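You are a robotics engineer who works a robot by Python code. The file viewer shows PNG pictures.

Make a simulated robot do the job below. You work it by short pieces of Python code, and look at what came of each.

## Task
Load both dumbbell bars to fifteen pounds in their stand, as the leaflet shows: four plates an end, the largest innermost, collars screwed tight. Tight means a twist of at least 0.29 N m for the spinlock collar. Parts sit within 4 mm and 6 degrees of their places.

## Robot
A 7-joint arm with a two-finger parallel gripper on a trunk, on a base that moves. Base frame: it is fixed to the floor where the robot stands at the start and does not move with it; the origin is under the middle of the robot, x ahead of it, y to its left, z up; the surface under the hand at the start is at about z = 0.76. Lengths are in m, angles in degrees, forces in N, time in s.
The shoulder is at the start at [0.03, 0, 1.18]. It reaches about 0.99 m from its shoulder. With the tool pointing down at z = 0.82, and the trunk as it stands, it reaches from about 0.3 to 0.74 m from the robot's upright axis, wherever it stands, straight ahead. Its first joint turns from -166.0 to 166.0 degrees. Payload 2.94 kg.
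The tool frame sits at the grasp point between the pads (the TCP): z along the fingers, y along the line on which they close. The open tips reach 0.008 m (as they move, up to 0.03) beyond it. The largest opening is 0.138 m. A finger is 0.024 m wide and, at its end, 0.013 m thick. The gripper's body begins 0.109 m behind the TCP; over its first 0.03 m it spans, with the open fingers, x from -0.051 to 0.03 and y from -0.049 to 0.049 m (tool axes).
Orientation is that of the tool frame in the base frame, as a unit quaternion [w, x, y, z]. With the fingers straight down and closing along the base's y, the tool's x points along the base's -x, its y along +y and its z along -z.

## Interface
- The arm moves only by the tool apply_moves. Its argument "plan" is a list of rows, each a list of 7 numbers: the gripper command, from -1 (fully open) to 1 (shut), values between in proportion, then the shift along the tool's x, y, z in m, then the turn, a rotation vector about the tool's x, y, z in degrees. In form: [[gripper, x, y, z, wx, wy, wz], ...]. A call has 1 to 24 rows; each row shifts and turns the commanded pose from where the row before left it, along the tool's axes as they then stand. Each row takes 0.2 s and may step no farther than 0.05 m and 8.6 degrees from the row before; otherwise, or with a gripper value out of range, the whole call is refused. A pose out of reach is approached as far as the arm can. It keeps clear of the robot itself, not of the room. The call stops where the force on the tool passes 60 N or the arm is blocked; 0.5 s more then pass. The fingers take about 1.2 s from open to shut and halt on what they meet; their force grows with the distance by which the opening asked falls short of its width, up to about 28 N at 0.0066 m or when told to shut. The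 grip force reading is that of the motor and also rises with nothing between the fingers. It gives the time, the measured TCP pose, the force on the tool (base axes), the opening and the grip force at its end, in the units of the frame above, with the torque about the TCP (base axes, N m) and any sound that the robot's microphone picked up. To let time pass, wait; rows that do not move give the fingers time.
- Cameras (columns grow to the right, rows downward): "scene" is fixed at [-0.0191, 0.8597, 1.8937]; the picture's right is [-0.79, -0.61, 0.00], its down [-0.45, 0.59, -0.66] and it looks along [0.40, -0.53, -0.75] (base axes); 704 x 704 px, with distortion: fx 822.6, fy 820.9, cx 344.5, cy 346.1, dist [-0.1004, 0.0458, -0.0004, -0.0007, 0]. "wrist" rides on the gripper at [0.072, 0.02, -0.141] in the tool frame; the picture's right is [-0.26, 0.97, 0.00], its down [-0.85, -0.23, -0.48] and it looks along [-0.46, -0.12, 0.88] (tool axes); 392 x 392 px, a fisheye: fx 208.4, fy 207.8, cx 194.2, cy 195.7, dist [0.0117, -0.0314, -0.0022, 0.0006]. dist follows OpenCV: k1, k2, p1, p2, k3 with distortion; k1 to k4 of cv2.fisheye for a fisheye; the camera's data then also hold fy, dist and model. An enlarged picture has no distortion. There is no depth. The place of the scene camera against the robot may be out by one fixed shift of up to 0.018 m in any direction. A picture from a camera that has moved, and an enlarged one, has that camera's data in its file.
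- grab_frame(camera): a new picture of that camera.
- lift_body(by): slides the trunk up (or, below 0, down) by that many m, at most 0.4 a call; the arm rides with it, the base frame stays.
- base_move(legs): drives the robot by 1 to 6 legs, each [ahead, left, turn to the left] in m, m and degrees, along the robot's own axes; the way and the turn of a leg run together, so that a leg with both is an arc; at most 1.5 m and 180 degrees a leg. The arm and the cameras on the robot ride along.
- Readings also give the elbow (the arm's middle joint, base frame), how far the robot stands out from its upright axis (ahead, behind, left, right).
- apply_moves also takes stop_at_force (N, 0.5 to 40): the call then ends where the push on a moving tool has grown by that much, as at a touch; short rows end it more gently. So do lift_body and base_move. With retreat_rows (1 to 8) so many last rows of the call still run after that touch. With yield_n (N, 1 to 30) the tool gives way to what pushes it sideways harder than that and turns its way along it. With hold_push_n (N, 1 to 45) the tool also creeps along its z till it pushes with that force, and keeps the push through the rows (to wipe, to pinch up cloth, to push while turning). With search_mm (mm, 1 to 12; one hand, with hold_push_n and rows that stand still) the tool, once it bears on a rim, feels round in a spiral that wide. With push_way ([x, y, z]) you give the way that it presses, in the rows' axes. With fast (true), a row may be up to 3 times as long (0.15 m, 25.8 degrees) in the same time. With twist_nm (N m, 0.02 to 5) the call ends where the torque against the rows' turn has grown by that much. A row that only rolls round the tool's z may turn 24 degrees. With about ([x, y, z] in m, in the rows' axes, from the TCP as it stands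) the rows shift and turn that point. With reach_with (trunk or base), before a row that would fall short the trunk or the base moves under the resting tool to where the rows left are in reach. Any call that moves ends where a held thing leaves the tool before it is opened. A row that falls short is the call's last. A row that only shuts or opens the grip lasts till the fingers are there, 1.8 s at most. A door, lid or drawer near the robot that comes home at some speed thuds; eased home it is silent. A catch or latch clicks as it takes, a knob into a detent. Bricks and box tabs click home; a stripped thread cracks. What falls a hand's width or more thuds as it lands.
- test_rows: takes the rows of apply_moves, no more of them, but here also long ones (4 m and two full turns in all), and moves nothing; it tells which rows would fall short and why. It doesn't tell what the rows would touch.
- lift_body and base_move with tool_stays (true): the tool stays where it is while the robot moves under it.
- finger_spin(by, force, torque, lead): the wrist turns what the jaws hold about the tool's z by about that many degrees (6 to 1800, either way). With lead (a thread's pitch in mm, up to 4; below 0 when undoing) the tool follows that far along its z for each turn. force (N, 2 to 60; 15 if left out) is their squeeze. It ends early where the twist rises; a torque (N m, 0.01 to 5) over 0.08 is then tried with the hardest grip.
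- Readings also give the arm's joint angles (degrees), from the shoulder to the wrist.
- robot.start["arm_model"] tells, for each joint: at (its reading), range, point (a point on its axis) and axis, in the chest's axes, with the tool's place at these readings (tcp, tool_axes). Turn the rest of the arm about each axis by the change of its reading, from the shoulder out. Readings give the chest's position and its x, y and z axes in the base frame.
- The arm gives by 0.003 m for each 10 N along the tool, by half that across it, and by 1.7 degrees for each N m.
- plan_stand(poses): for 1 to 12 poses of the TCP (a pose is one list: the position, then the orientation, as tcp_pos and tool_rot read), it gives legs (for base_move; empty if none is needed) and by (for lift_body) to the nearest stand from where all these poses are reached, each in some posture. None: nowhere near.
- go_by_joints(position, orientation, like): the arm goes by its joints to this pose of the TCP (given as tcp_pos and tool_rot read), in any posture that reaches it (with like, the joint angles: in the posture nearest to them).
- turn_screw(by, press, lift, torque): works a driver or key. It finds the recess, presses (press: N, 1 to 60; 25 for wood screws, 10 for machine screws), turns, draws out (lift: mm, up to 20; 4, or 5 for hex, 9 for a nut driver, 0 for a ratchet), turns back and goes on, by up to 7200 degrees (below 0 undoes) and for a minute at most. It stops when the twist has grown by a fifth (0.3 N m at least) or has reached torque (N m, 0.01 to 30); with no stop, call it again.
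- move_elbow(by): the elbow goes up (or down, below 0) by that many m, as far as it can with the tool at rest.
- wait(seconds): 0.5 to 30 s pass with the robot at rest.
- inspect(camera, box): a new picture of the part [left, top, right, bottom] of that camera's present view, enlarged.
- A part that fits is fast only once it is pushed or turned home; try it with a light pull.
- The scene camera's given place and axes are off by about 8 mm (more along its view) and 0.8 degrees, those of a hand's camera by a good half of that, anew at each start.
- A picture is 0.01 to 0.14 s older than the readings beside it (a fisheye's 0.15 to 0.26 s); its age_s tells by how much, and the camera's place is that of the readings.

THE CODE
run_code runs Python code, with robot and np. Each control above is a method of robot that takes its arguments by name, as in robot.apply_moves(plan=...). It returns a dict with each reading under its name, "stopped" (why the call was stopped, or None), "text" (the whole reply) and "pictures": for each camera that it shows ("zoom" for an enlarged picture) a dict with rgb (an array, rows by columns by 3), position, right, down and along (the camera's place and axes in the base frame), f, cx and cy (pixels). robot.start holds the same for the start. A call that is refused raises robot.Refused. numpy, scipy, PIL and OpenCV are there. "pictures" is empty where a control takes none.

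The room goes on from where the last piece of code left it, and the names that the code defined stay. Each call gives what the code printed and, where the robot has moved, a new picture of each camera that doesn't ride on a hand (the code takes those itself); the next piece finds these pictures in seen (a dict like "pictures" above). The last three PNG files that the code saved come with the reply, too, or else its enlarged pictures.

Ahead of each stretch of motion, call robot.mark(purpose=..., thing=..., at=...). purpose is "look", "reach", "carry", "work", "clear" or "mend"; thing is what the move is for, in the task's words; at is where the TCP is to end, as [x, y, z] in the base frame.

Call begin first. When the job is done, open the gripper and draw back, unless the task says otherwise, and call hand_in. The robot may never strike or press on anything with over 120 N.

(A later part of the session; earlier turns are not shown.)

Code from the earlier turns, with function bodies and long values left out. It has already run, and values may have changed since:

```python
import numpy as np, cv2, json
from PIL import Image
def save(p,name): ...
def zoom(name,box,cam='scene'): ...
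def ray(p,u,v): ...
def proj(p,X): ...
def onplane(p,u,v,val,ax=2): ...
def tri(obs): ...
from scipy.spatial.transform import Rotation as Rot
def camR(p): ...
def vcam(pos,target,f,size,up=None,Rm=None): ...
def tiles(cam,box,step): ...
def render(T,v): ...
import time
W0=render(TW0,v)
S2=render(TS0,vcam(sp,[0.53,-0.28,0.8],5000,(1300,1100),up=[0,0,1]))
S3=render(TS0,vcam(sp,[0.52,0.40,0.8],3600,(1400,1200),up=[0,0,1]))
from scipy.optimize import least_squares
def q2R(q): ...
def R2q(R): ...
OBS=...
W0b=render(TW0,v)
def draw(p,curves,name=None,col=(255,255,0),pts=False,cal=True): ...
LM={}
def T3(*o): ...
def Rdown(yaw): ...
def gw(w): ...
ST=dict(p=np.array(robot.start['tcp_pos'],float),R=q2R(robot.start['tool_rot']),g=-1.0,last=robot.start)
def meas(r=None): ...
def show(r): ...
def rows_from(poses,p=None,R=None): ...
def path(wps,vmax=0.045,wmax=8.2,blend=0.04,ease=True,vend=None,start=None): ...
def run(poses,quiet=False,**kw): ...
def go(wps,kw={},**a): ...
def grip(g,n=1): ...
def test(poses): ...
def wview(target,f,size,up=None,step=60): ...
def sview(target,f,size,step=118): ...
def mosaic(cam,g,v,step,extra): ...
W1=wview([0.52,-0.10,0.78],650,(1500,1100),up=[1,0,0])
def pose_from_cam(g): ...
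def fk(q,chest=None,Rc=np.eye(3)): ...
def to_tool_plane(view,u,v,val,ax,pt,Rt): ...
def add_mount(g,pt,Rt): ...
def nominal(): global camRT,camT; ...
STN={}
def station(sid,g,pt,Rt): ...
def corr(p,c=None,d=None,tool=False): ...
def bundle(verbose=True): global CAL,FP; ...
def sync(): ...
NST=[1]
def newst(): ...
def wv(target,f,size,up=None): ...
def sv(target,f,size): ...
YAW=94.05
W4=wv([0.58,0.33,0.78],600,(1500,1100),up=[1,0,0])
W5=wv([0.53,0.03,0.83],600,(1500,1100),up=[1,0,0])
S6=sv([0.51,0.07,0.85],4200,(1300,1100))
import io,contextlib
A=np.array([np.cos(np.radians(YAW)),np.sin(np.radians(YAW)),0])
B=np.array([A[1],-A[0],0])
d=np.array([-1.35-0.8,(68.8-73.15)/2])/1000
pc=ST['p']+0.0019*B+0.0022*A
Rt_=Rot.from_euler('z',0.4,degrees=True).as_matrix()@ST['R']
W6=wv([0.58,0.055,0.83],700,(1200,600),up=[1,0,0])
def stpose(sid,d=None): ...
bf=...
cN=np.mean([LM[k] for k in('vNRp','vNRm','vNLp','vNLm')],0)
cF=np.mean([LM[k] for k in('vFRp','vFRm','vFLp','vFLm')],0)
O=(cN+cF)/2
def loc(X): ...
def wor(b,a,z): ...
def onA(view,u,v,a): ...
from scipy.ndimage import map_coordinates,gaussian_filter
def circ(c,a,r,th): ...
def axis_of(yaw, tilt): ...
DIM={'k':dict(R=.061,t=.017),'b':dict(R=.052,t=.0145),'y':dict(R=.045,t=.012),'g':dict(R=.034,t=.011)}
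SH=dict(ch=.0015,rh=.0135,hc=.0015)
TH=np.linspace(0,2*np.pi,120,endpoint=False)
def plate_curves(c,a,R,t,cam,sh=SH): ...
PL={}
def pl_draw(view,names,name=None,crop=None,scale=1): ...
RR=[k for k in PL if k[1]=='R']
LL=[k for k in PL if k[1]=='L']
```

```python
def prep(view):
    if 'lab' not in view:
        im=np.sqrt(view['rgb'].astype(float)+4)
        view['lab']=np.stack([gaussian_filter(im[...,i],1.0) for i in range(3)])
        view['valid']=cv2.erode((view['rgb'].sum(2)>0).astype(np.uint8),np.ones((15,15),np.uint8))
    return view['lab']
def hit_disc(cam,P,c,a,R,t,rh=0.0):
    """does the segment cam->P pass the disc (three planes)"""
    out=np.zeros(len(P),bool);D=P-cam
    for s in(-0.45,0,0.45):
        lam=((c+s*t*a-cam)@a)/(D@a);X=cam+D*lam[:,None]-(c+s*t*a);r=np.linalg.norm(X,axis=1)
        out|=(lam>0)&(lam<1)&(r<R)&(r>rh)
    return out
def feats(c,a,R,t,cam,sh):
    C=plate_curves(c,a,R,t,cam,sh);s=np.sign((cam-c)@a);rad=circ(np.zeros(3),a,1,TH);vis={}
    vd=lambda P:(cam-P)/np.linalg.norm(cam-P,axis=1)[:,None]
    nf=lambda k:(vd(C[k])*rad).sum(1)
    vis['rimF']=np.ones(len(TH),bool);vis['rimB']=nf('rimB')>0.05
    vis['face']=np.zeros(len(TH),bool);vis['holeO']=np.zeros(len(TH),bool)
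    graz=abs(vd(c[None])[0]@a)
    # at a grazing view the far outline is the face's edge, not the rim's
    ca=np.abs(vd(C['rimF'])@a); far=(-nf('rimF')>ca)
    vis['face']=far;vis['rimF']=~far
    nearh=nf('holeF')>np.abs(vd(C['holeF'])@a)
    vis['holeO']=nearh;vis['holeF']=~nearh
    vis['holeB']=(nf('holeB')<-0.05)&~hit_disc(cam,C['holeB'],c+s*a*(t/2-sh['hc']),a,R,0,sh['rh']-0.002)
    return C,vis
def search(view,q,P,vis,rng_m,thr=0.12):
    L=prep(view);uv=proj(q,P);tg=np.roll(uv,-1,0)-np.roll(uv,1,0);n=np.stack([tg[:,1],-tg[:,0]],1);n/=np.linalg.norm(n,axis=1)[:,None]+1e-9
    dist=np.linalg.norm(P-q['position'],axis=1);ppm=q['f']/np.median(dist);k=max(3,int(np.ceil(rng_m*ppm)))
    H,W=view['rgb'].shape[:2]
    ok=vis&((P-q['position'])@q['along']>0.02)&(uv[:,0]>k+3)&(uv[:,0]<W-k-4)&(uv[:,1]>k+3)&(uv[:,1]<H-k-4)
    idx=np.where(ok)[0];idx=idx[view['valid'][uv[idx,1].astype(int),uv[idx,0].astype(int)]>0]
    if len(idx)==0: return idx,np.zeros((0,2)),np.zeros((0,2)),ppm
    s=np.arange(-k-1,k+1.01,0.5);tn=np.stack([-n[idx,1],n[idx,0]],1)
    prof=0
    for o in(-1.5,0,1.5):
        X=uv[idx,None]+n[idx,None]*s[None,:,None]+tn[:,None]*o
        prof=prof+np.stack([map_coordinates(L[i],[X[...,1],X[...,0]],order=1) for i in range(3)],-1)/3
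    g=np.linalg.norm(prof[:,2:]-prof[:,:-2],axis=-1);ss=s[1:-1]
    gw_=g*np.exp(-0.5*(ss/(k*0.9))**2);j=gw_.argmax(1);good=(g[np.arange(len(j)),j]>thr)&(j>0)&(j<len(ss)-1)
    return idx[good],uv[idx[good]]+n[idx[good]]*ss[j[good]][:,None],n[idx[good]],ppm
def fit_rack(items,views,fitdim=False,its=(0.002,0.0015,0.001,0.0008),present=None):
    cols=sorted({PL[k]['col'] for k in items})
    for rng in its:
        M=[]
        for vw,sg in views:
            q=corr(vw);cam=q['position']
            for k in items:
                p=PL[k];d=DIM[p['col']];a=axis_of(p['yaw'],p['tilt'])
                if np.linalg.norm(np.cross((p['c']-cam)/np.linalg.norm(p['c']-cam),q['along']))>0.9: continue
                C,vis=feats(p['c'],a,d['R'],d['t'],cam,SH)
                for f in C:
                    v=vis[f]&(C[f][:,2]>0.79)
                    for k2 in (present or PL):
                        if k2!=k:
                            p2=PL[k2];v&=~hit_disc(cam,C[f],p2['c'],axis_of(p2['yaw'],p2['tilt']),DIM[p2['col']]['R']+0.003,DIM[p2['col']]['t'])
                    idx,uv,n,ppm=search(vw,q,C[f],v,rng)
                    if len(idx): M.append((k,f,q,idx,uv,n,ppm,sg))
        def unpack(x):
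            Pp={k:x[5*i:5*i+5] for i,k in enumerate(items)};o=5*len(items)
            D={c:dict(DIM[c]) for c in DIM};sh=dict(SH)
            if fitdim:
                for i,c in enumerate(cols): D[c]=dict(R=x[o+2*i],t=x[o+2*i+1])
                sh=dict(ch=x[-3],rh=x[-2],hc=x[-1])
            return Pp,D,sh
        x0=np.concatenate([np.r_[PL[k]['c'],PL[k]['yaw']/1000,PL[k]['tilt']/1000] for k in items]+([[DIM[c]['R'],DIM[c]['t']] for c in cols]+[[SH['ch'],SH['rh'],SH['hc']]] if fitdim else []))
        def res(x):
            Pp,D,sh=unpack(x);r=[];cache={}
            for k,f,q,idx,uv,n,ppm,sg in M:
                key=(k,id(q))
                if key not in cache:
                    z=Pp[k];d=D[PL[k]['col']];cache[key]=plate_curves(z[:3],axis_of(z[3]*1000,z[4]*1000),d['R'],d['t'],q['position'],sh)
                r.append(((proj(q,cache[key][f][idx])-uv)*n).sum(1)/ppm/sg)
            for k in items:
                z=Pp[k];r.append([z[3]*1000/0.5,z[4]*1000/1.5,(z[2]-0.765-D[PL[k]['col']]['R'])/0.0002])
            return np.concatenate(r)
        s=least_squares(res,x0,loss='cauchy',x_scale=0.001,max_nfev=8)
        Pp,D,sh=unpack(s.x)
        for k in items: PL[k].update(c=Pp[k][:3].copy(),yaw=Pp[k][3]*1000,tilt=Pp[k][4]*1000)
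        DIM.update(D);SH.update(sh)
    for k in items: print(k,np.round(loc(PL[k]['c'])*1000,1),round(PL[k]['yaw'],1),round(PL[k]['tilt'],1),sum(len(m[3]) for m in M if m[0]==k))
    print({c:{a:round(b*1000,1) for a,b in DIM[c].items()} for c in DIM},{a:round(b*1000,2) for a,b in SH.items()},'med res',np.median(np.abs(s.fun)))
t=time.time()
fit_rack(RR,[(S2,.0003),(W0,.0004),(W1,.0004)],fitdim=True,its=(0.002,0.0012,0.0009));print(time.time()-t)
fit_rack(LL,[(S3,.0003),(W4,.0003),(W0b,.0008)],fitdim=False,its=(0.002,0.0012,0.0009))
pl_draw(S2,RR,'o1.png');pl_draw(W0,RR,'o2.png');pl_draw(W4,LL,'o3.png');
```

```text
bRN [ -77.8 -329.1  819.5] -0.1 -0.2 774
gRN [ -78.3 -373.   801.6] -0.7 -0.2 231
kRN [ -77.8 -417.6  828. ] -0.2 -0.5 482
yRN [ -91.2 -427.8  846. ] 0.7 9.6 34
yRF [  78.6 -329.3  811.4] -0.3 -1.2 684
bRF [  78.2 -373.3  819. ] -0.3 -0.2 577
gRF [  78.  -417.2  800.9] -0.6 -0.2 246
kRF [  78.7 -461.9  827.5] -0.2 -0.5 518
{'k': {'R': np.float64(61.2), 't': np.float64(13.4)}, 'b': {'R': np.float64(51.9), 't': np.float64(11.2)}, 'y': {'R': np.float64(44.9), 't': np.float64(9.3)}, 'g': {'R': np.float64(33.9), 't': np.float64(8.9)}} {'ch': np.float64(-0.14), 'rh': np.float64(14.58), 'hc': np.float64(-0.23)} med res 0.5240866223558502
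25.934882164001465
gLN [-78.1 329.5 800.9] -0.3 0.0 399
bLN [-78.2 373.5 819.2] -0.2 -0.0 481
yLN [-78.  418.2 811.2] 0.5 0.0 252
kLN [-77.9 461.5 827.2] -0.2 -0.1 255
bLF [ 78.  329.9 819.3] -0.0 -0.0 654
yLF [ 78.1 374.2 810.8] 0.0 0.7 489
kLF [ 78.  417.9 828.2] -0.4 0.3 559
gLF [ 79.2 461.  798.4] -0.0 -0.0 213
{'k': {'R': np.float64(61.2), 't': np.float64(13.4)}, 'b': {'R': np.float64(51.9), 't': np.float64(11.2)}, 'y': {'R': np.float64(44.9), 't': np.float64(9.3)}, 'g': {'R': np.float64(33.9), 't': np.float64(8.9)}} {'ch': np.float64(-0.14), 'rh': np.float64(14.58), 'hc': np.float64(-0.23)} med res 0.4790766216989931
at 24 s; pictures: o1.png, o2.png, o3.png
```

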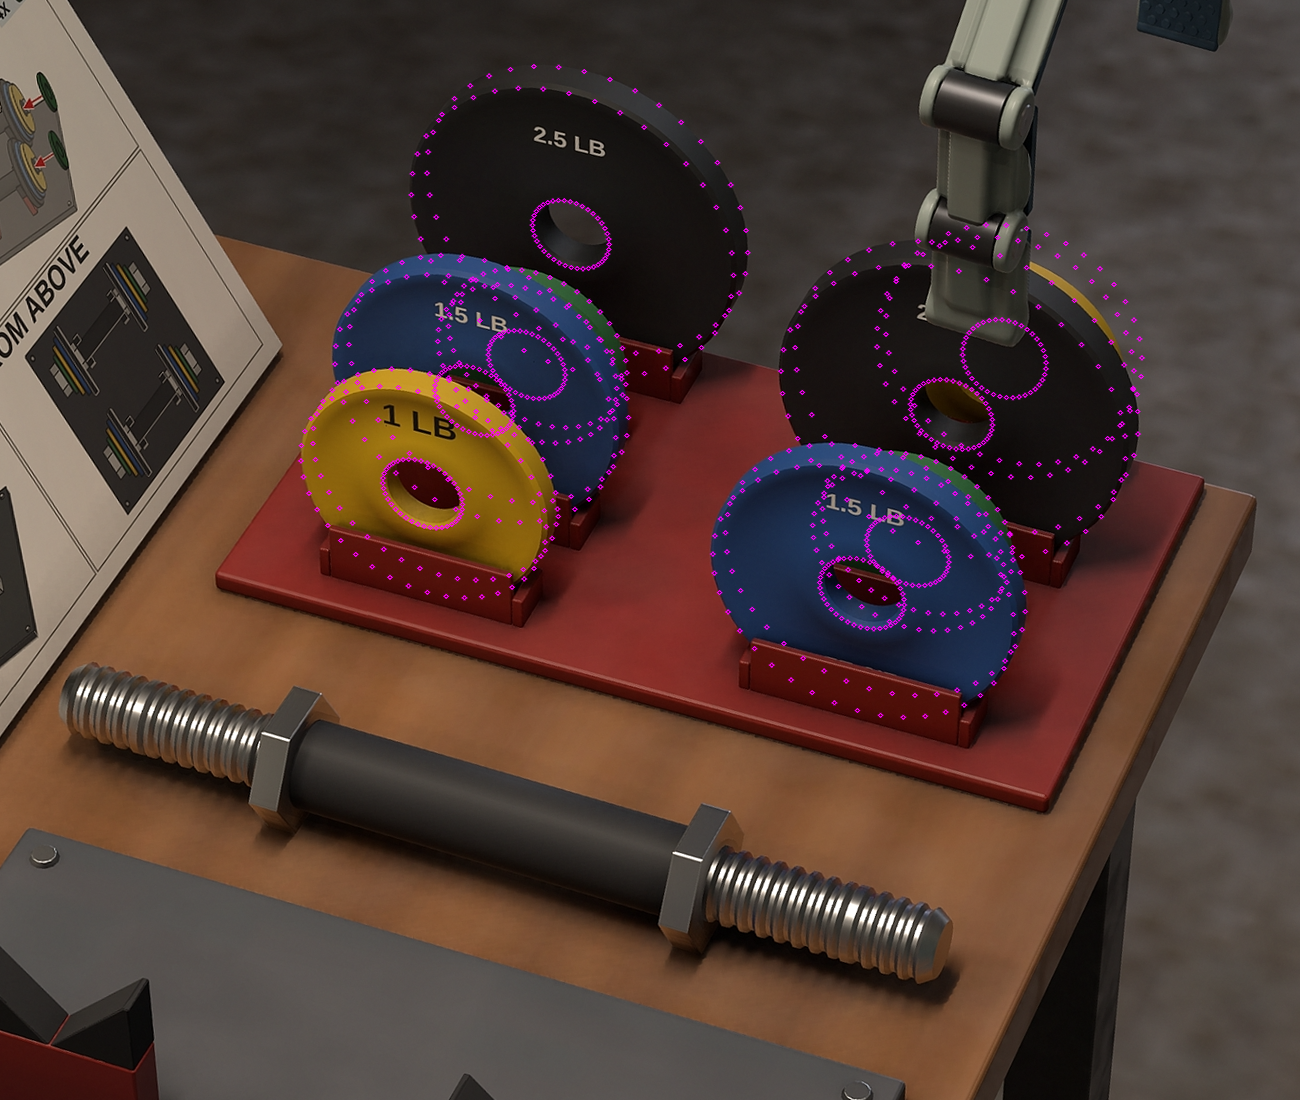

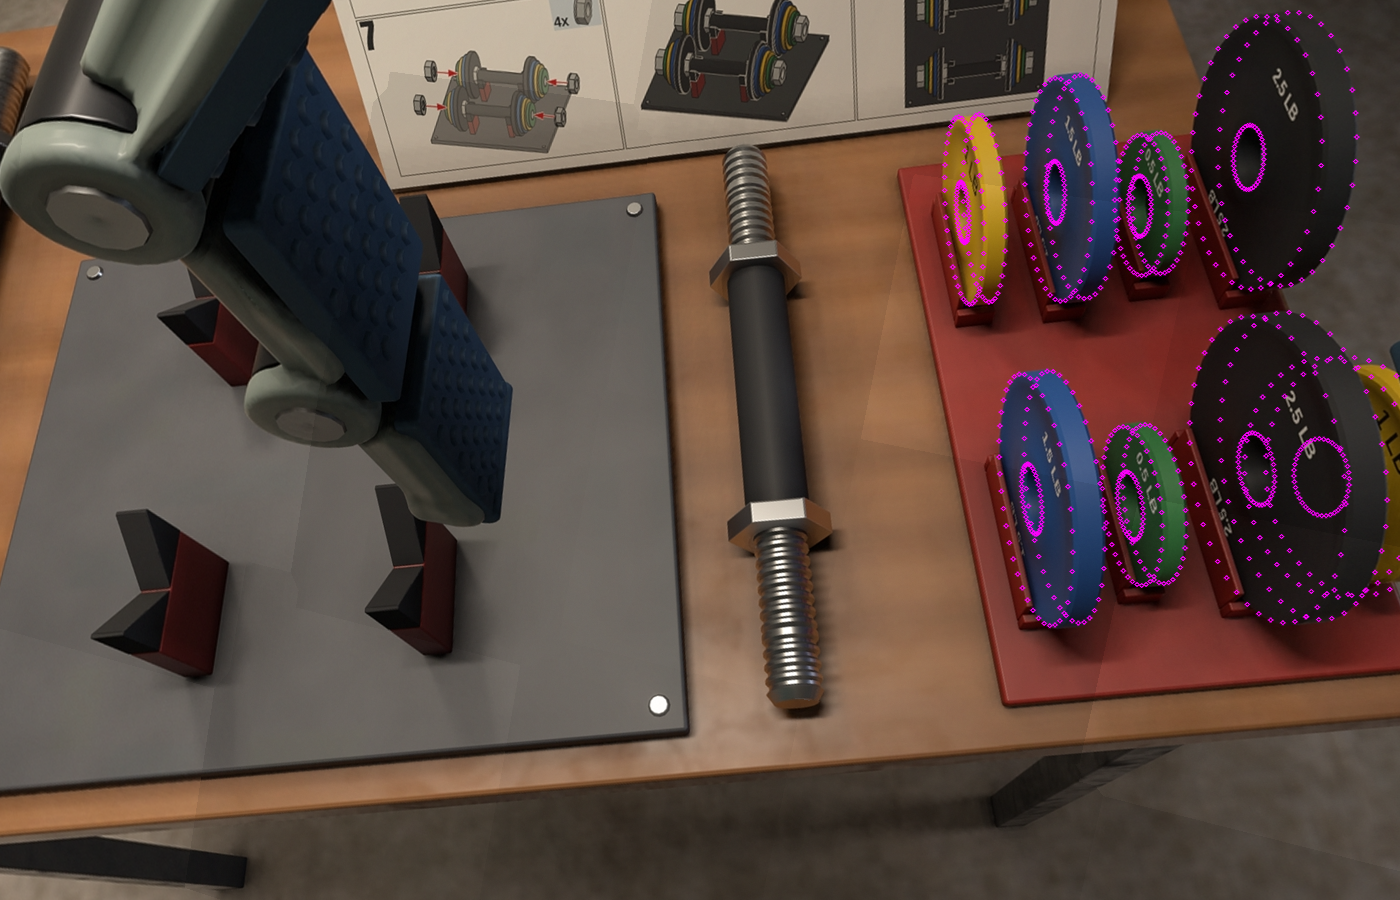

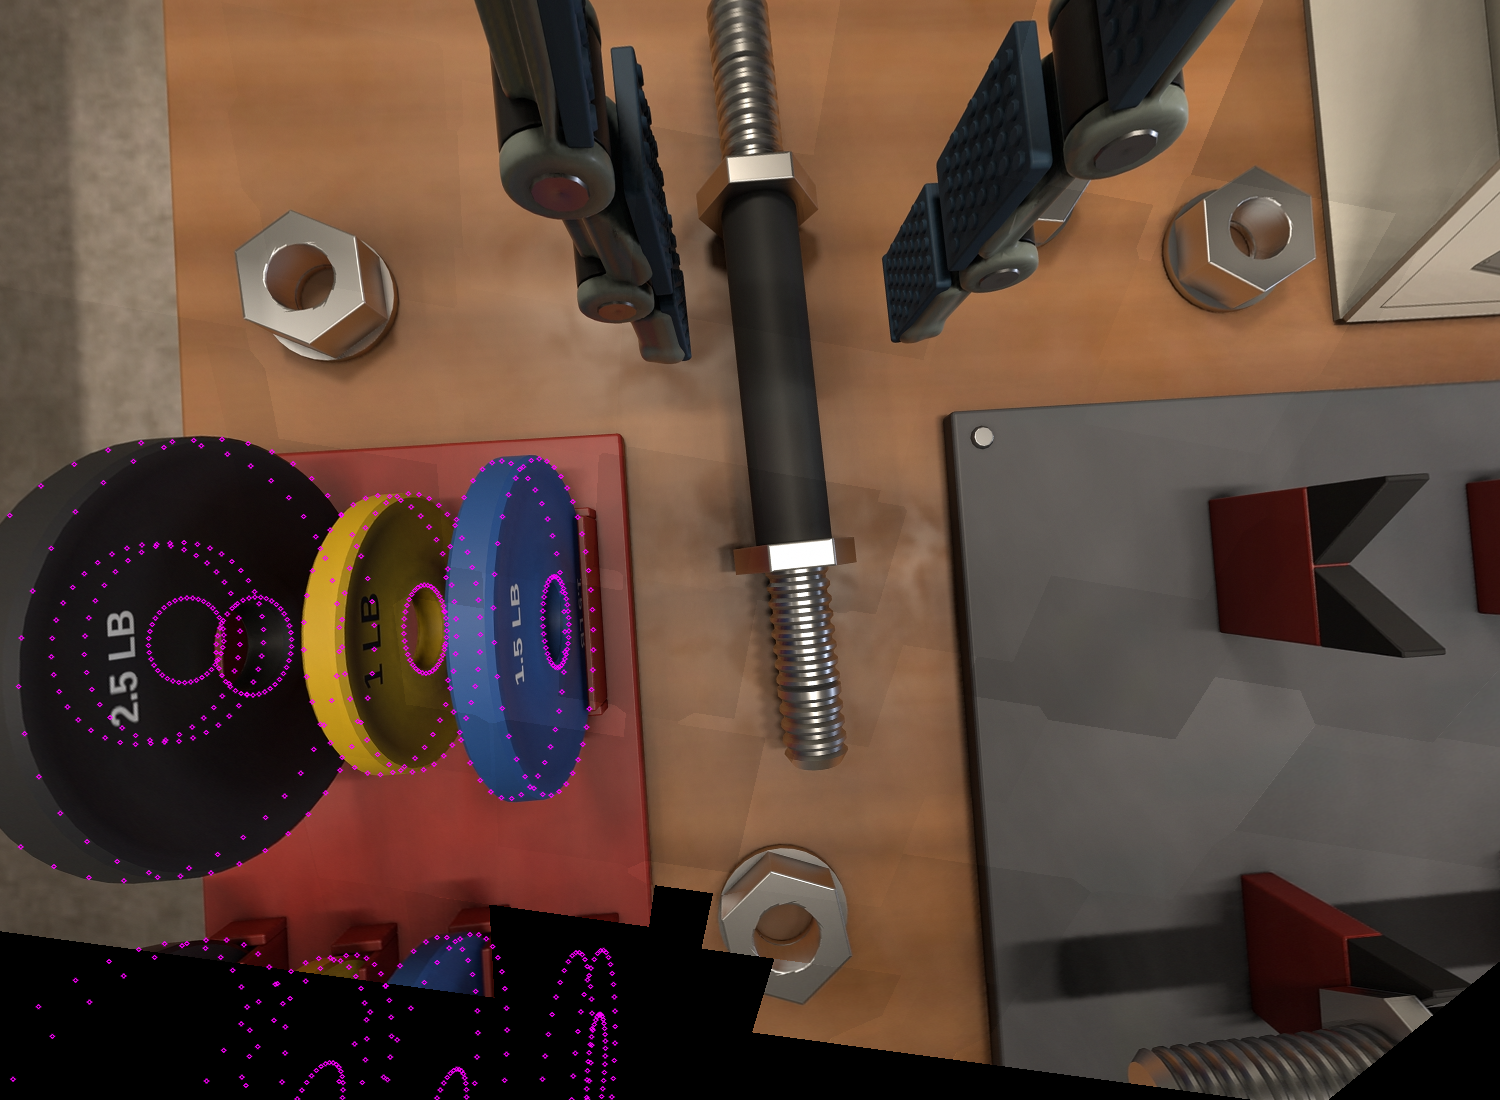

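```python
ZC={'k':0.8277,'b':0.8192,'y':0.8111,'g':0.8010}
SLOT={}
for side,rows in((-1,dict(N='bgky',F='ybgk')),(1,dict(N='gbyk',F='bykg'))):
    for row,cols in rows.items():
        for i,cl in enumerate(cols):
            k=cl+('R' if side<0 else 'L')+row;SLOT[k]=i
            PL[k].update(c=wor(-.078 if row=='N' else .0782,side*(0.3295+0.0441*i),ZC[cl]),yaw=0.,tilt=0.)
ZB=0.8354
print('near tips',loc(onplane(corr(W5),1124,838,ZB,2)),loc(onplane(corr(W5),272,829,ZB,2)), loc(onplane(corr(S6),661,971,ZB)))
print('groove',loc(onplane(corr(W5),1022,838,ZB+.012,2)),loc(onplane(corr(W5),338,830,ZB+.012,2)))
print('collar B',loc(onplane(corr(S3),1043,648,0.779)),'A',loc(np.mean([LM['cA%d'%i] for i in range(6)],0)))
def tipz(w): return 0.0305-(0.0646-np.sqrt(0.0646**2-(w/2-0.02)**2))
RD=Rdown(YAW)
for k in PL:
    if k[2]=='F' and SLOT[k]>=2 or k in('kLN','yRN'):
        c=PL[k]['c']
        rr=robot.test_rows(plan=rows_from([(np.r_[c[:2],0.96],RD,0),(c+[0,0,0.01],RD,0)]));print(k,c,rr['text'].split('at 2')[0][:400])
```

```text
near tips [-0.0791 -0.157   0.8354] [-0.0789  0.1607  0.8354] [-0.0778  0.1512  0.8354]
groove [-0.0713 -0.1217  0.8474] [-0.071   0.1188  0.8474]
collar B [-0.0534  0.254   0.779 ] A [0.2147 0.4248 0.7791]
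yRN [ 0.4574 -0.3965  0.8111] every row is in reach
gRF [ 0.6101 -0.3415  0.801 ] every row is in reach
kRF [ 0.6133 -0.3855  0.8277] every row is in reach
kLN [0.3922 0.5248 0.8277] every row is in reach
kLF [0.5511 0.4918 0.8277] would fall short: row 1, 2 (row 1: the arm is stretched; short by 0.006 m and 0.0 degrees; no clear posture reaches the last pose from here; it does with the base 0.1 m ahead and 0.0 to the left; it does with the tool turned by [11.0, -10.0, 0.0] degrees about the base axes; with reach_with the robot looks for a place from which the rows are in reach)
gLF [0.548  0.5358 0.801 ] would fall short: row 1, 2 (row 1: the arm is stretched; short by 0.05 m and 0.0 degrees; no clear posture reaches the last pose from here; it does with the base 0.071 m ahead and 0.071 to the left; it does with the tool turned by [23.0, -20.0, 0.0] degrees about the base axes; with reach_with the robot looks for a place from which the rows are in reach)
at 24 s; pictures: scene
```

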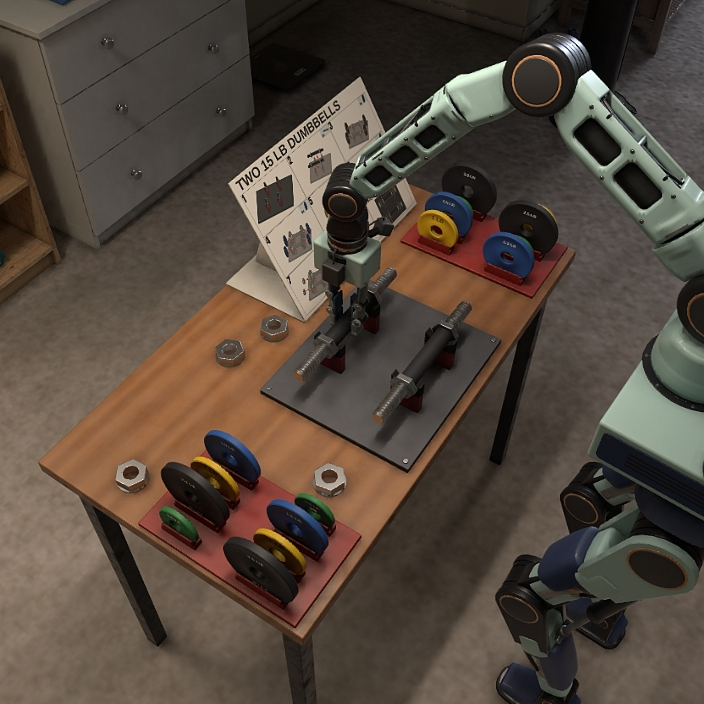

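```python
def run(poses,quiet=False,**kw):
    r=None
    n=len(poses);k=int(np.ceil(n/24));sz=int(np.ceil(n/k))
    for i in range(0,n,sz):
        ch=poses[i:i+sz];p_s,R_s=ST['p'].copy(),ST['R'].copy()
        r=robot.apply_moves(plan=rows_from(ch),**kw)
        ST.update(p=ch[-1][0].copy(),R=ch[-1][1].copy(),g=ch[-1][2],last=r)
        if r['stopped']:
            pm,Rm=meas(r);d=ch[-1][0]-p_s
            if 'stop_at_force' in kw and np.linalg.norm(d)>1e-4:
                d/=np.linalg.norm(d);ST['p']=p_s+d*((pm-p_s)@d)
            else: ST['p'],ST['R']=pm,Rm
        if not quiet or r['stopped']: show(r)
        if r['stopped']: break
    return r
def show(r):
    p,R=meas(r);e=p-ST['p']
    w=np.degrees(Rot.from_matrix(R@ST['R'].T).as_rotvec());F=np.array(r['contact_force']);Tq=np.array(r['ft_torque'])
    f3=lambda v,n:np.round([v@B,v@A,v[2]],n)
    print('t',r['clock'],'STOP' if r['stopped'] else '','loc',np.round(loc(p)*1000,1),'err',f3(e*1000,1),f3(w,2),'F',f3(F,1),'T',f3(Tq,2),'w',r['grip_width'],'ff',r['finger_force'],'q',r['joint angles'])
    for l in r['text'].split('\n'):
        if l.split(':')[0] not in ('clock','tcp_pos','tool_rot','contact_force','ft_torque','grip_width','finger_force','joint angles','elbow','trunk travel left (down, up)','robot x, y, heading','stands out','chest position','chest axes',"joints allow a turn about the tool's z of") and l.strip(): print('   >',l)
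def nudge(k=0.5,kr=0.3):
    p,R=meas();ST['p']=ST['p']+k*(p-ST['p']);ST['R']=Rot.from_rotvec(kr*Rot.from_matrix(R@ST['R'].T).as_rotvec()).as_matrix()@ST['R']
def still(pl,n=1): return pl+[pl[-1]]*n
def Rtilt(deg): # lean about the bar direction; positive: wrist toward the robot
    return Rot.from_rotvec(-A*np.radians(deg)).as_matrix()@RD
print(Rtilt(8)[:,2])
OFF={'k':0.0,'b':0.0078,'y':0.0082,'g':0.0082}
def grasp_pose(k,tilt):
    p=PL[k];side=1 if k[1]=='L' else -1;R=Rtilt(tilt);d=DIM[k[0]]
    zc=tipz(2*d['R'])-0.013
    return p['c']+side*OFF[k[0]]*A-R[:,2]*zc,R
def openw(k): return min(0.138,2*DIM[k[0]]['R']+0.018)
ST['p']=ST['p']+[0.001,0,0]
k='kLF';pg,Rg=grasp_pose(k,8)
P=ST['p'].copy()
robot.mark(purpose='clear',thing='second dumbbell bar',at=[float(P[0]),float(P[1]),0.92])
grip(gw(0.055))
robot.mark(purpose='reach',thing='2.5 lb plate',at=pg.tolist())
pl=path([(P+[0,0,0.07],ST['R'],gw(0.06)),(pg-Rg[:,2]*0.11,Rg,-1),(pg-Rg[:,2]*0.018,Rg,-1)],blend=0.03)
print(robot.test_rows(plan=rows_from(pl))['text'])
r=run(still(pl))
```

```text
[ 0.1388  0.0098 -0.9903]
t 25.6  loc [ 77.    3.5 850.5] err [-1.4  0.7 -1.7] [-0.08  0.08 -0.  ] F [ 0.1 -0.8 -0.3] T [ 0.01 -0.    0.  ] w 0.055 ff 0.0 q [5.0, 54.2, 19.2, 88.1, -23.6, 41.7, -69.8]
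   > mean force: [-0.64, -0.44, -2.51]
every row is in reach
t 29.1  loc [ 78.1 414.3 849.2] err [ 2.8 -3.4  1. ] [ 0.06  0.21 -0.15] F [ 0.6 -0.5  1.4] T [ 0.04 -0.02  0.01] w 0.1377 ff 0.2 q [-39.2, 75.5, 17.1, 41.6, -25.0, 59.6, -39.1]
at 29 s; pictures: scene
```

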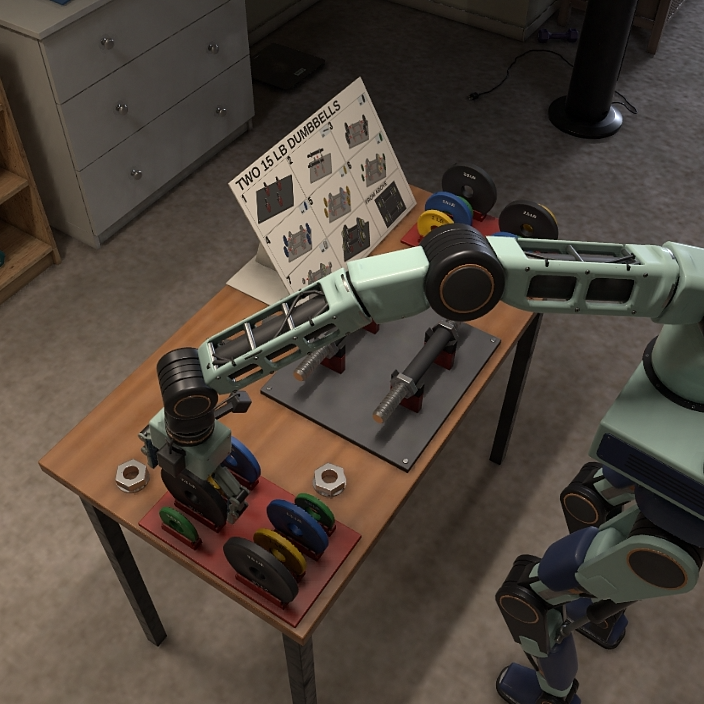

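```python
def fit_plate(view,q,c,a,col,its=(0.003,0.0015,0.0008),occl=None,sg=0.0003,prior=(0.004,3.0),more=[]):
    d=DIM[col];c0=c.copy();a0=a.copy()
    u=np.cross(a0,[0.3,0.5,0.8]);u/=np.linalg.norm(u);w=np.cross(a0,u);x=np.zeros(5)
    def un(x):
        aa=a0+u*x[3]*10+w*x[4]*10;return c0+x[:3],aa/np.linalg.norm(aa)
    for rng in its:
        cc,aa=un(x);M=[]
        for vw,qq,oc,sg_ in [(view,q,occl,sg)]+more:
            C,vis=feats(cc,aa,d['R'],d['t'],qq['position'],SH)
            for f in C:
                v=vis[f].copy()
                if oc is not None: v&=~oc(qq['position'],C[f])
                idx,uv,n,ppm=search(vw,qq,C[f],v,rng)
                if len(idx): M.append((f,qq,idx,uv,n,ppm,sg_,C[f][idx]-cc))
        aref=aa
        def res(x):
            c1,a1=un(x);ax=np.cross(aref,a1);Rm=Rot.from_rotvec(ax).as_matrix()
            r=[((proj(qq,c1+P@Rm.T)-uv)*n).sum(1)/ppm/sg_ for f,qq,idx,uv,n,ppm,sg_,P in M]
            return np.concatenate(r+[x[:3]/prior[0],x[3:]*10/np.radians(prior[1])])
        s=least_squares(res,x,loss='cauchy',x_scale=0.001);x=s.x
    cc,aa=un(x);return cc,aa,float(np.mean(np.abs(s.fun)<1)),len(s.fun)
def ov(view,q,c,a,col,im=None):
    d=DIM[col];C,vis=feats(c,a,d['R'],d['t'],q['position'],SH)
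    im=np.ascontiguousarray(view['rgb']).copy() if im is None else im
    for f in C:
        P=C[f][vis[f]][::2]
        if len(P):
            for p_ in proj(q,P):
                if np.all(np.abs(p_)<5000): cv2.circle(im,(int(round(p_[0]*16)),int(round(p_[1]*16))),20,(255,0,255),-1,cv2.LINE_AA,4)
    return im
def finger_occl(w,P_=np.zeros(3),R_=np.eye(3)):
    tz=tipz(w)
    boxes=[(np.array([-.0145,s*w/2 if s>0 else -w/2-.026,tz-.092]),np.array([.0145,w/2+.026 if s>0 else -w/2,tz+.001])) for s in(1,-1)]
    boxes.append((np.array([-.052,-.055,-.2]),np.array([.031,.055,-.109])))
    def oc(cam,P):
        o=R_.T@(cam-P_);D=(P-cam)@R_;out=np.zeros(len(P),bool)
        for lo,hi in boxes:
            with np.errstate(divide='ignore',invalid='ignore'):
                t1=(lo-.001-o)/D;t2=(hi+.001-o)/D
            tn=np.minimum(t1,t2).max(1);tf=np.maximum(t1,t2).min(1);out|=(tn<tf)&(tn<1.0)&(tf>0)
        return out
    return oc
def wplate(center_tool,col):
    pt,Rt=meas();sz=int(2*DIM[col]['R']/0.16*800*1.25)+60
    return wv(pt+Rt@center_tool,800,(sz,int(sz*0.85)),up=-(Rt@np.array([0,0,1.]))) 
newst();pt,Rt=stpose(NST[0])
ct=Rt.T@(PL[k]['c']-pt);at=Rt.T@A
V=wplate(ct,'k');q=corr(V,tool=True)
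c1,a1,fr,n_=fit_plate(V,q,ct,at,'k',occl=finger_occl(0.138))
print(ct,at,'->',c1,a1,fr,n_,loc(pt+Rt@c1))
Image.fromarray(ov(V,q,c1,a1,'k')).save('v.png')
```

```text
[-0.0033  0.0027  0.0213] [-1.      0.0031  0.0011] -> [-0.0025  0.0016  0.0199] [-1.      0.0018 -0.0064] 0.8098859315589354 263 [0.0791 0.4168 0.8293]
at 29 s; pictures: v.png
```

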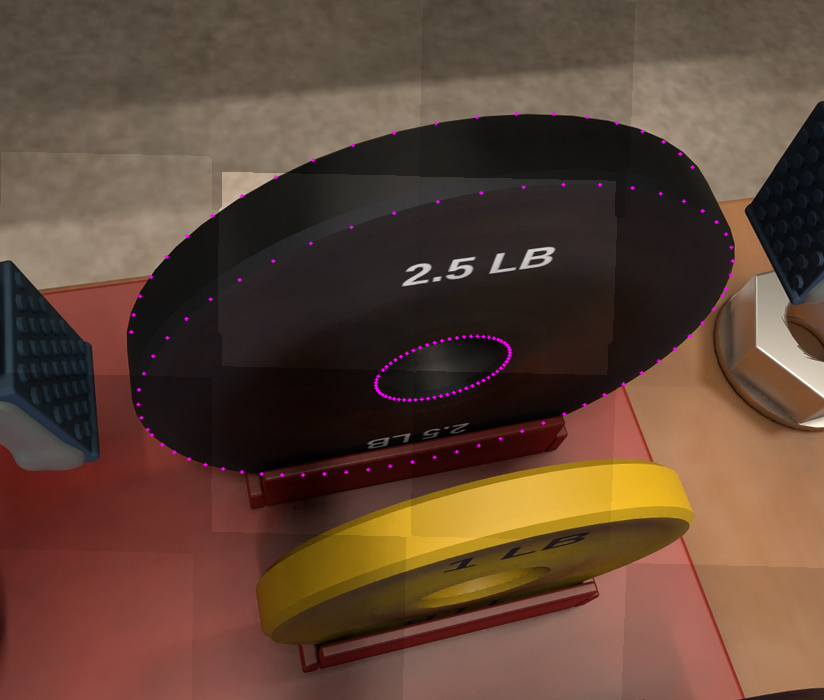

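```python
def zgrip(col): return tipz(2*DIM[col]['R'])-0.013
def want_in_tool(k):
    side=1 if k[1]=='L' else -1
    return np.array([side*OFF[k[0]],0,zgrip(k[0])])   # tool x = -A
def close_on(k,c1):
    d=ST['R']@(c1-want_in_tool(k))
    go([(ST['p']+d,ST['R'],ST['g'])],vmax=0.012)
    r=grip(1.0)
    assert abs(r['grip_width']-2*DIM[k[0]]['R'])<0.005,'grip'
BB={'N':-0.0781,'F':0.0781}
def carry(k,zclear):
    side=1 if k[1]=='L' else -1;R=ST['R'];ct=R@want_in_tool(k)
    nudge(0.5,0.2);R=ST['R']
    P=ST['p'].copy();pm=meas()[0];dz=zclear-PL[k]['c'][2]
    pre=wor(BB[k[2]],side*0.170,ZB)-ct
    robot.mark(purpose='carry',thing=NAME[k[0]],at=(wor(BB[k[2]],side*0.09,ZB)-ct).tolist())
    top=P+[0,0,dz];l=loc(top)
    wps=[(top,R,1),(wor(BB[k[2]],side*0.27,zclear)-ct,R,1),(wor(BB[k[2]],side*0.192,ZB+0.055)-ct,R,1),(wor(BB[k[2]],side*0.180,ZB+0.004)-ct,R,1),(pre,R,1)]
    return run(still(path(wps,vmax=0.04,blend=0.02)))
NAME={'k':'2.5 lb plate','b':'1.5 lb plate','y':'1 lb plate','g':'0.5 lb plate'}
close_on(k,c1)
r=carry(k,0.955)
def look_held(k,scene=True):
    newst();pt,Rt=stpose(NST[0]);col=k[0]
    ct=want_in_tool(k);V=wplate(ct,col);q=corr(V,tool=True);w=2*DIM[col]['R']
    c1,a1,fr,n_=fit_plate(V,q,ct,np.array([1.,0,0]),col,occl=finger_occl(w))
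    cw=pt+Rt@c1;aw=Rt@a1;aw*=np.sign(aw@A)
    print('in hand',np.round(c1*1000,1),np.round(np.degrees(a1[1:]),1),'inl',round(fr,2),n_,'| loc',np.round(loc(cw)*1000,1),'axis dev',np.round(np.degrees([aw@B,aw[2]]),1))
    im=ov(V,q,c1,a1,col);out=dict(c=c1,a=a1,cw=cw,aw=aw,V=V)
    if scene:
        S=sv(cw,4500,(600,im.shape[0] if im.shape[0]>500 else 560));qs=corr(S)
        c2,a2,fr2,n2=fit_plate(S,qs,cw,aw,col,occl=finger_occl(w,pt,Rt),prior=(0.0015,0.7),its=(0.002,0.001))
        print('scene loc',np.round(loc(c2)*1000,1),round(fr2,2),n2);out['cs']=c2;out['S']=S
        i2=ov(S,qs,c2,a2,col)
        H=max(im.shape[0],i2.shape[0]);pad=lambda x:np.pad(x,((0,H-x.shape[0]),(0,0),(0,0)))
        im=np.hstack([pad(im),pad(i2)])
    Image.fromarray(im).save('held.png');return out
H=look_held(k)
```

```text
t 30.2  loc [ 78.  418.  831.2] err [ 1.8 -2.2  0.3] [ 0.06  0.21 -0.15] F [ 0.7  0.5 -0.9] T [ 0.    0.01 -0.03] w 0.1377 ff 0.0 q [-39.9, 78.5, 17.0, 38.2, -25.0, 59.8, -39.5]
t 31.2  loc [ 78.  418.6 831.9] err [ 1.9 -1.6  1. ] [0.13 0.29 0.02] F [-0.9  0.9 -1. ] T [ 0.07  0.26 -0.02] w 0.1242 ff 27.7 q [-39.9, 78.6, 17.1, 38.1, -24.9, 59.9, -39.6]
   > mean force: [-1.03, 0.4, 0.44]
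t 35.1  loc [ 76.6 169.1 836.9] err [-1.1 -0.9 -1.1] [-0.22  0.08 -0.01] F [  0.5  -0.4 -10.7] T [0.03 0.01 0.02] w 0.1242 ff 27.8 q [-16.2, 55.4, 13.9, 87.7, -26.7, 32.9, -48.6]
in hand [ 1.5 -0.1  3.6] [-0.2  0.1] inl 0.82 239 | loc [ 77.3 167.5 833.3] axis dev [-0.1 -0. ]
scene loc [ 80.5 165.4 828.7] 0.91 181
at 35 s; pictures: scene, held.png
```

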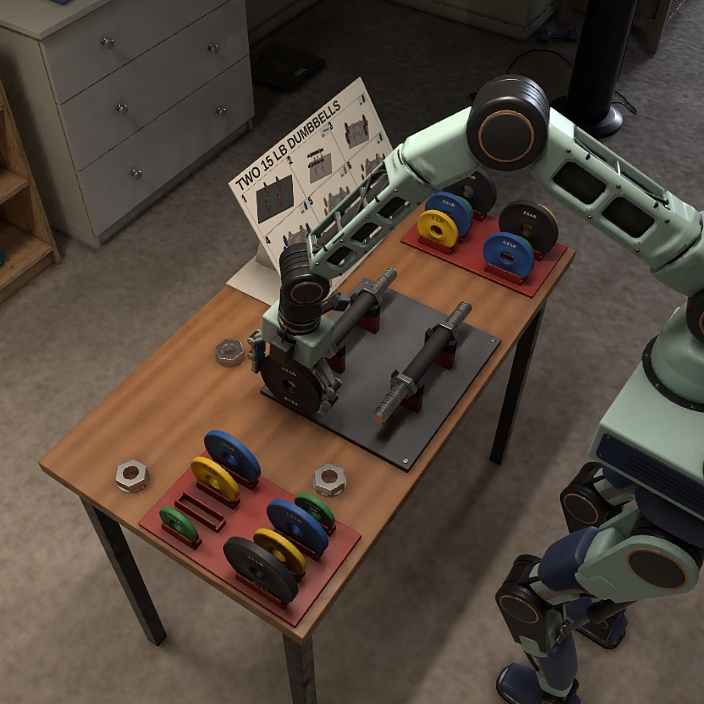

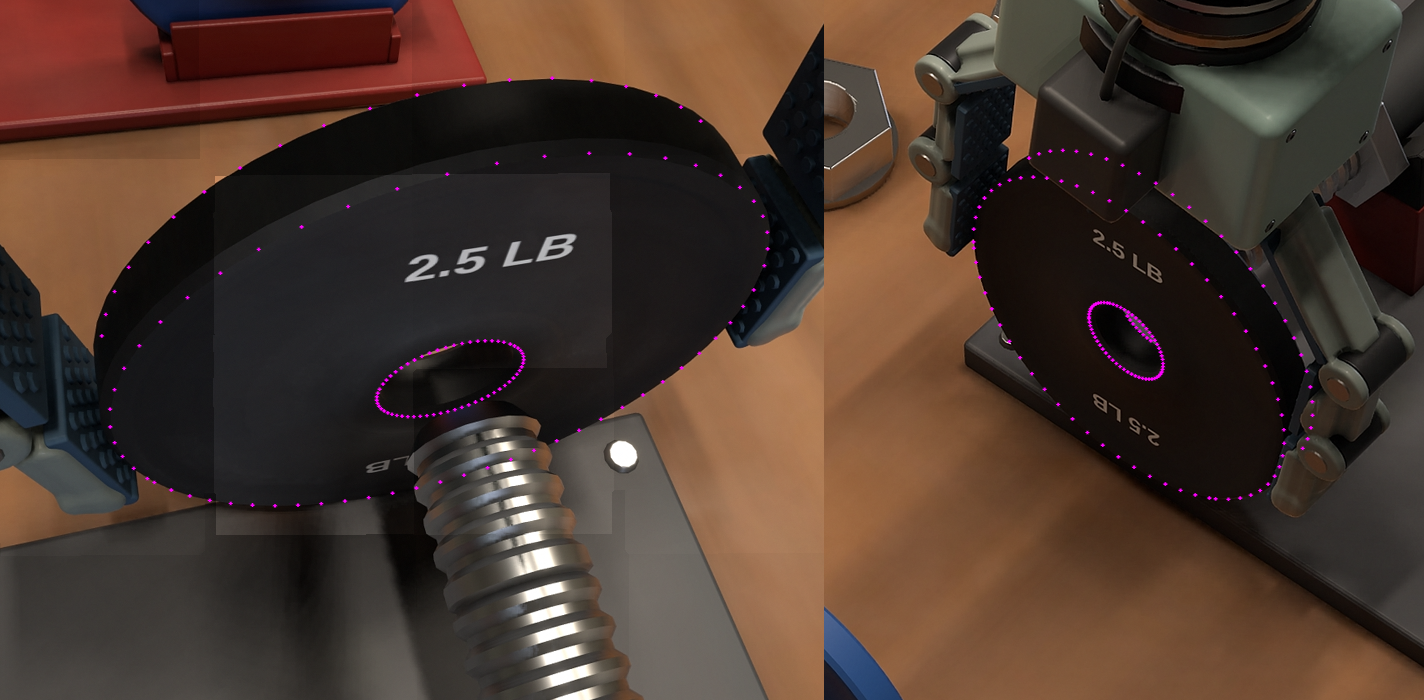

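```python
def line(p1,step,R=None,g=None):
    p=ST['p'];n=max(1,int(np.ceil(np.linalg.norm(p1-p)/step)));R=ST['R'] if R is None else R;g=ST['g'] if g is None else g
    return [(p+(p1-p)*i/n,R,g) for i in range(1,n+1)]
def plate_loc(H): 
    pt,Rt=meas();return loc(pt+Rt@H['c'])
l=loc(H['cw']);d=(BB['F']-l[0])*B+np.array([0,0,ZB-l[2]])
p1=ST['p']+d-A*0.003
pl=[(p1,ST['R'],1)]+[(p1-A*0.005*i,ST['R'],1) for i in range(1,7)]
r=run(still(pl,2),stop_at_force=8);print(plate_loc(H)*1000)
```

```text
t 37.0  loc [ 78.8 135.2 838.5] err [ 0.2 -1.8 -1.6] [-0.14  0.16 -0.  ] F [ -3.3   0.3 -13.5] T [0.01 0.04 0.01] w 0.1242 ff 27.5 q [-12.4, 54.0, 14.3, 90.4, -27.0, 31.6, -51.3]
   > mean force: [-3.15, -0.18, -13.56]
[ 79.443  133.7593 834.911 ]
at 37 s; pictures: scene
```

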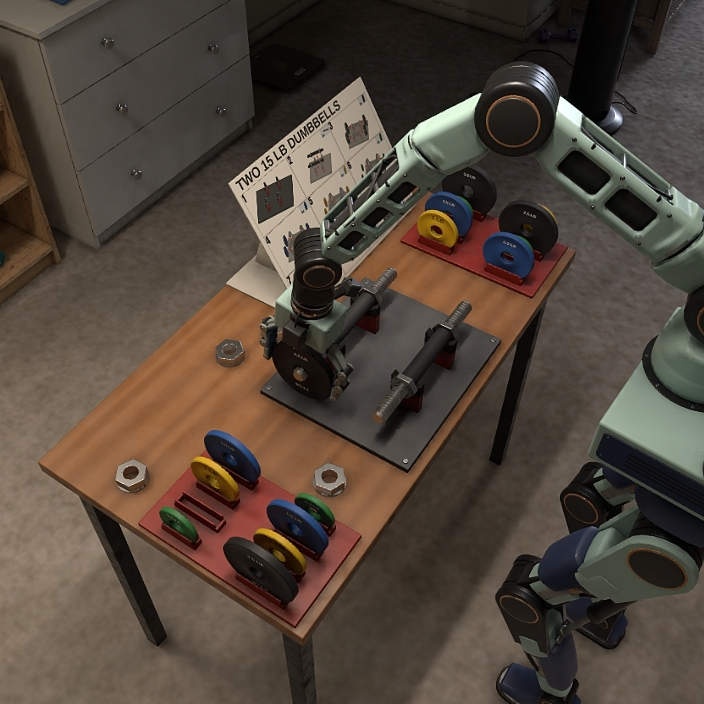

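```python
p1=ST['p']-0.0012*B+[0,0,-0.001]-A*0.005
pl=[(p1,ST['R'],1)]+[(p1-A*0.005*i,ST['R'],1) for i in range(1,9)]+[(p1-A*(0.04+0.002*i),ST['R'],1) for i in range(1,7)]
r=run(pl,stop_at_force=6);print(plate_loc(H)*1000)
H2=look_held(k)
```

```text
t 40.2  loc [ 78.7  84.3 838.9] err [ 1.3  4.3 -0.2] [-0.06  0.07  0.01] F [  1.5   4.5 -12.8] T [-0.05  0.   -0.08] w 0.1242 ff 27.3 q [-6.4, 52.3, 14.6, 94.3, -27.6, 29.0, -55.6]
[ 79.3518  82.8439 835.3099]
in hand [-1.5 -0.4  1.8] [0.6 1.9] inl 0.56 158 | loc [ 79.2  85.7 837.4] axis dev [0.3 1.9]
scene loc [ 78.5  85.1 837. ] 0.45 80
at 40 s; pictures: scene, held.png
```

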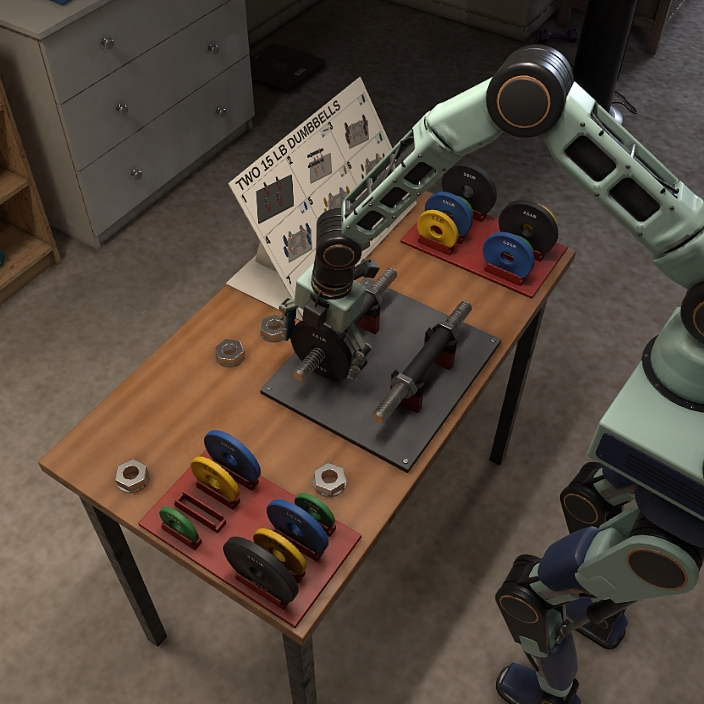

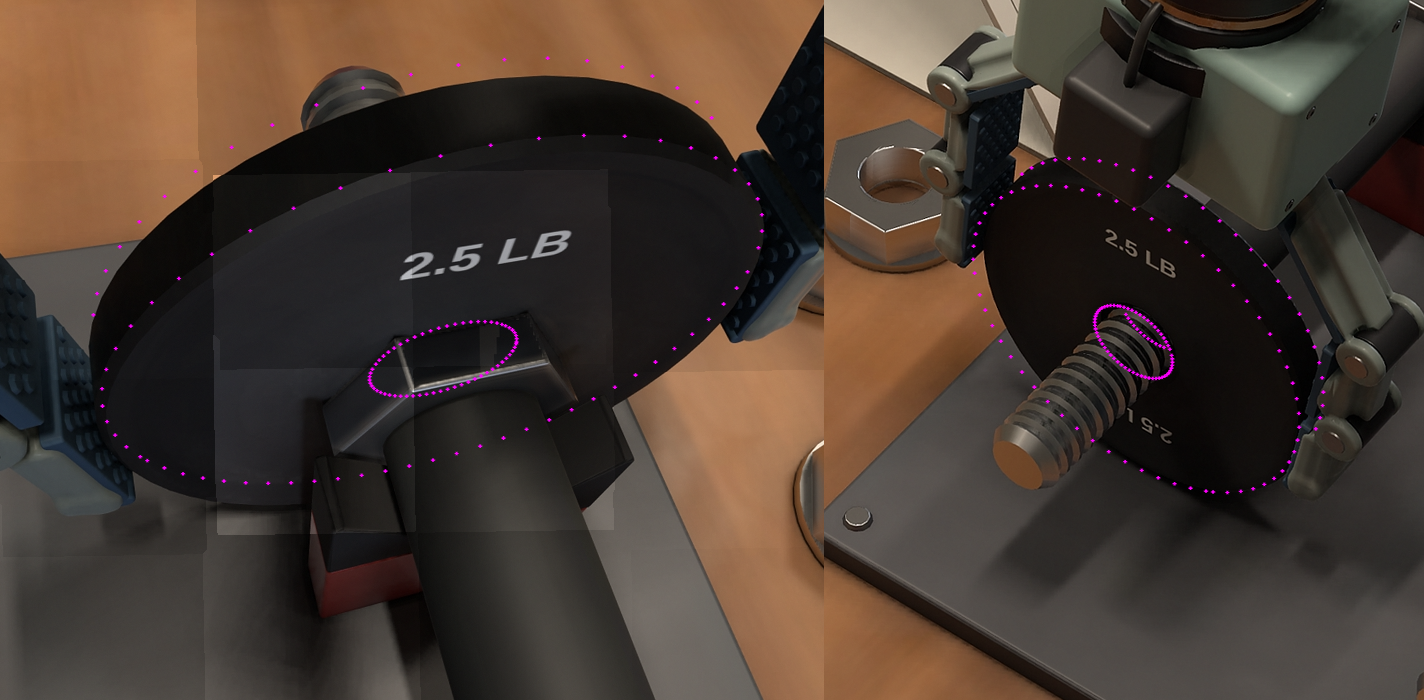

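```python
SH.update(ch=.0015,rh=.0133,hc=.0013)
DIM.update(k=dict(R=.0625,t=.014),b=dict(R=.0533,t=.012),y=dict(R=.046,t=.010),g=dict(R=.035,t=.0098))
FULL=[False]
def feats(c,a,R,t,cam,sh):
    C=plate_curves(c,a,R,t,cam,sh);s=np.sign((cam-c)@a);rad=circ(np.zeros(3),a,1,TH);vis={}
    C['faceB']=circ(c-s*a*t/2,a,R-sh['ch'],TH)
    vd=lambda P:(cam-P)/np.linalg.norm(cam-P,axis=1)[:,None]
    nf=lambda k:(vd(C[k])*rad).sum(1);na=lambda k:vd(C[k])@(s*a)
    backch=nf('rimB')-na('rimB')>0
    vis['rimB']=(nf('rimB')>0.03)&~backch;vis['faceB']=backch
    chv=nf('rimF')+na('rimF')>0
    vis['rimF']=chv&((nf('rimF')<-0.03)|FULL[0]);vis['face']=(~chv)|FULL[0]
    vis['holeO']=np.ones(len(TH),bool);vis['holeF']=np.zeros(len(TH),bool)
    vis['holeB']=np.zeros(len(TH),bool)
    return C,vis
_pc=plate_curves
def plate_curves(c,a,R,t,cam,sh=SH):
    C=_pc(c,a,R,t,cam,sh);s=np.sign((cam-c)@a);C['faceB']=circ(c-s*a*t/2,a,R-sh['ch'],TH);return C
import copy
PL0=copy.deepcopy(PL)
def fit_dims(items,views):
    out={}
    for k in items:
        col=k[0];x=np.r_[PL[k]['c'],DIM[col]['R'],DIM[col]['t']];x0=x.copy()
        for rng in(0.001,0.0007,0.0006):
            M=[]
            for vw in views:
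                q=corr(vw);cam=q['position'];C,vis=feats(x[:3],A,x[3],x[4],cam,SH)
                for f in C:
                    v=vis[f]&(C[f][:,2]>0.79)
                    for k2 in PL:
                        if k2!=k: v&=~hit_disc(cam,C[f],PL[k2]['c'],A,DIM[k2[0]]['R']+0.002,DIM[k2[0]]['t'])
                    idx,uv,n,ppm=search(vw,q,C[f],v,rng)
                    if len(idx): M.append((f,q,idx,uv,n,ppm))
            def res(x): return np.concatenate([((proj(q,plate_curves(x[:3],A,x[3],x[4],q['position'],SH)[f][idx])-uv)*n).sum(1)/ppm/0.0002 for f,q,idx,uv,n,ppm in M]+[(x-x0)/0.002])
            s=least_squares(res,x,loss='cauchy',x_scale=0.001);x=s.x
        print(k,np.round(loc(x[:3])*1000,1),np.round(x[3:]*1000,1),len(s.fun),round(np.mean(np.abs(s.fun)<1),2))
fit_dims(['bRN','gRN','kRN','yRF','bRF','gRF','kRF'],[S2,W0,W1]);fit_dims(['gLN','bLN','bLF','yLF','kLF'],[S3,W4,W0b])
for Hh in(H,H2):
    V=Hh['V'];q=corr(V,tool=True)
    print(fit_plate(V,q,H['c'],np.array([1.,0,0]),'k',occl=finger_occl(0.125),its=(0.002,0.001,0.0006)))
c1,a1,_,_=fit_plate(H['V'],corr(H['V'],tool=True),H['c'],np.array([1.,0,0]),'k',occl=finger_occl(0.125),its=(0.002,0.001,0.0006))
FULL[0]=True;Image.fromarray(ov(H['V'],corr(H['V'],tool=True),c1,a1,'k')).save('v.png');FULL[0]=False
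```

```text
bRN [ -77.9 -329.   819.6] [53.  11.6] 565 0.66
gRN [ -78.  -373.2  801.5] [34.7  9.7] 179 0.72
kRN [ -77.8 -417.7  828. ] [61.7 14.1] 394 0.48
yRF [  78.5 -329.1  811.4] [45.1 10.5] 530 0.52
bRF [  78.3 -373.2  819.4] [53.1 11.3] 430 0.46
gRF [  78.2 -417.2  801.1] [34.9  9.3] 184 0.66
kRF [  78.9 -462.   827.3] [62.2 13.4] 380 0.53
gLN [-78.1 329.5 801.3] [35.   9.6] 286 0.57
bLN [-78.1 373.5 819.2] [52.9 11.6] 345 0.74
bLF [ 78.1 329.9 819.6] [53.  11.4] 510 0.71
yLF [ 78.  373.9 811.7] [45.  10.8] 335 0.93
kLF [ 78.1 417.9 828.5] [61.9 13.7] 406 0.86
(array([0.0012, 0.    , 0.004 ]), array([ 1.    , -0.0005,  0.0018]), 0.9315068493150684, 219)
(array([0.0012, 0.    , 0.004 ]), array([ 1.    , -0.0015,  0.0042]), 0.75, 140)
at 40 s; pictures: v.png
```

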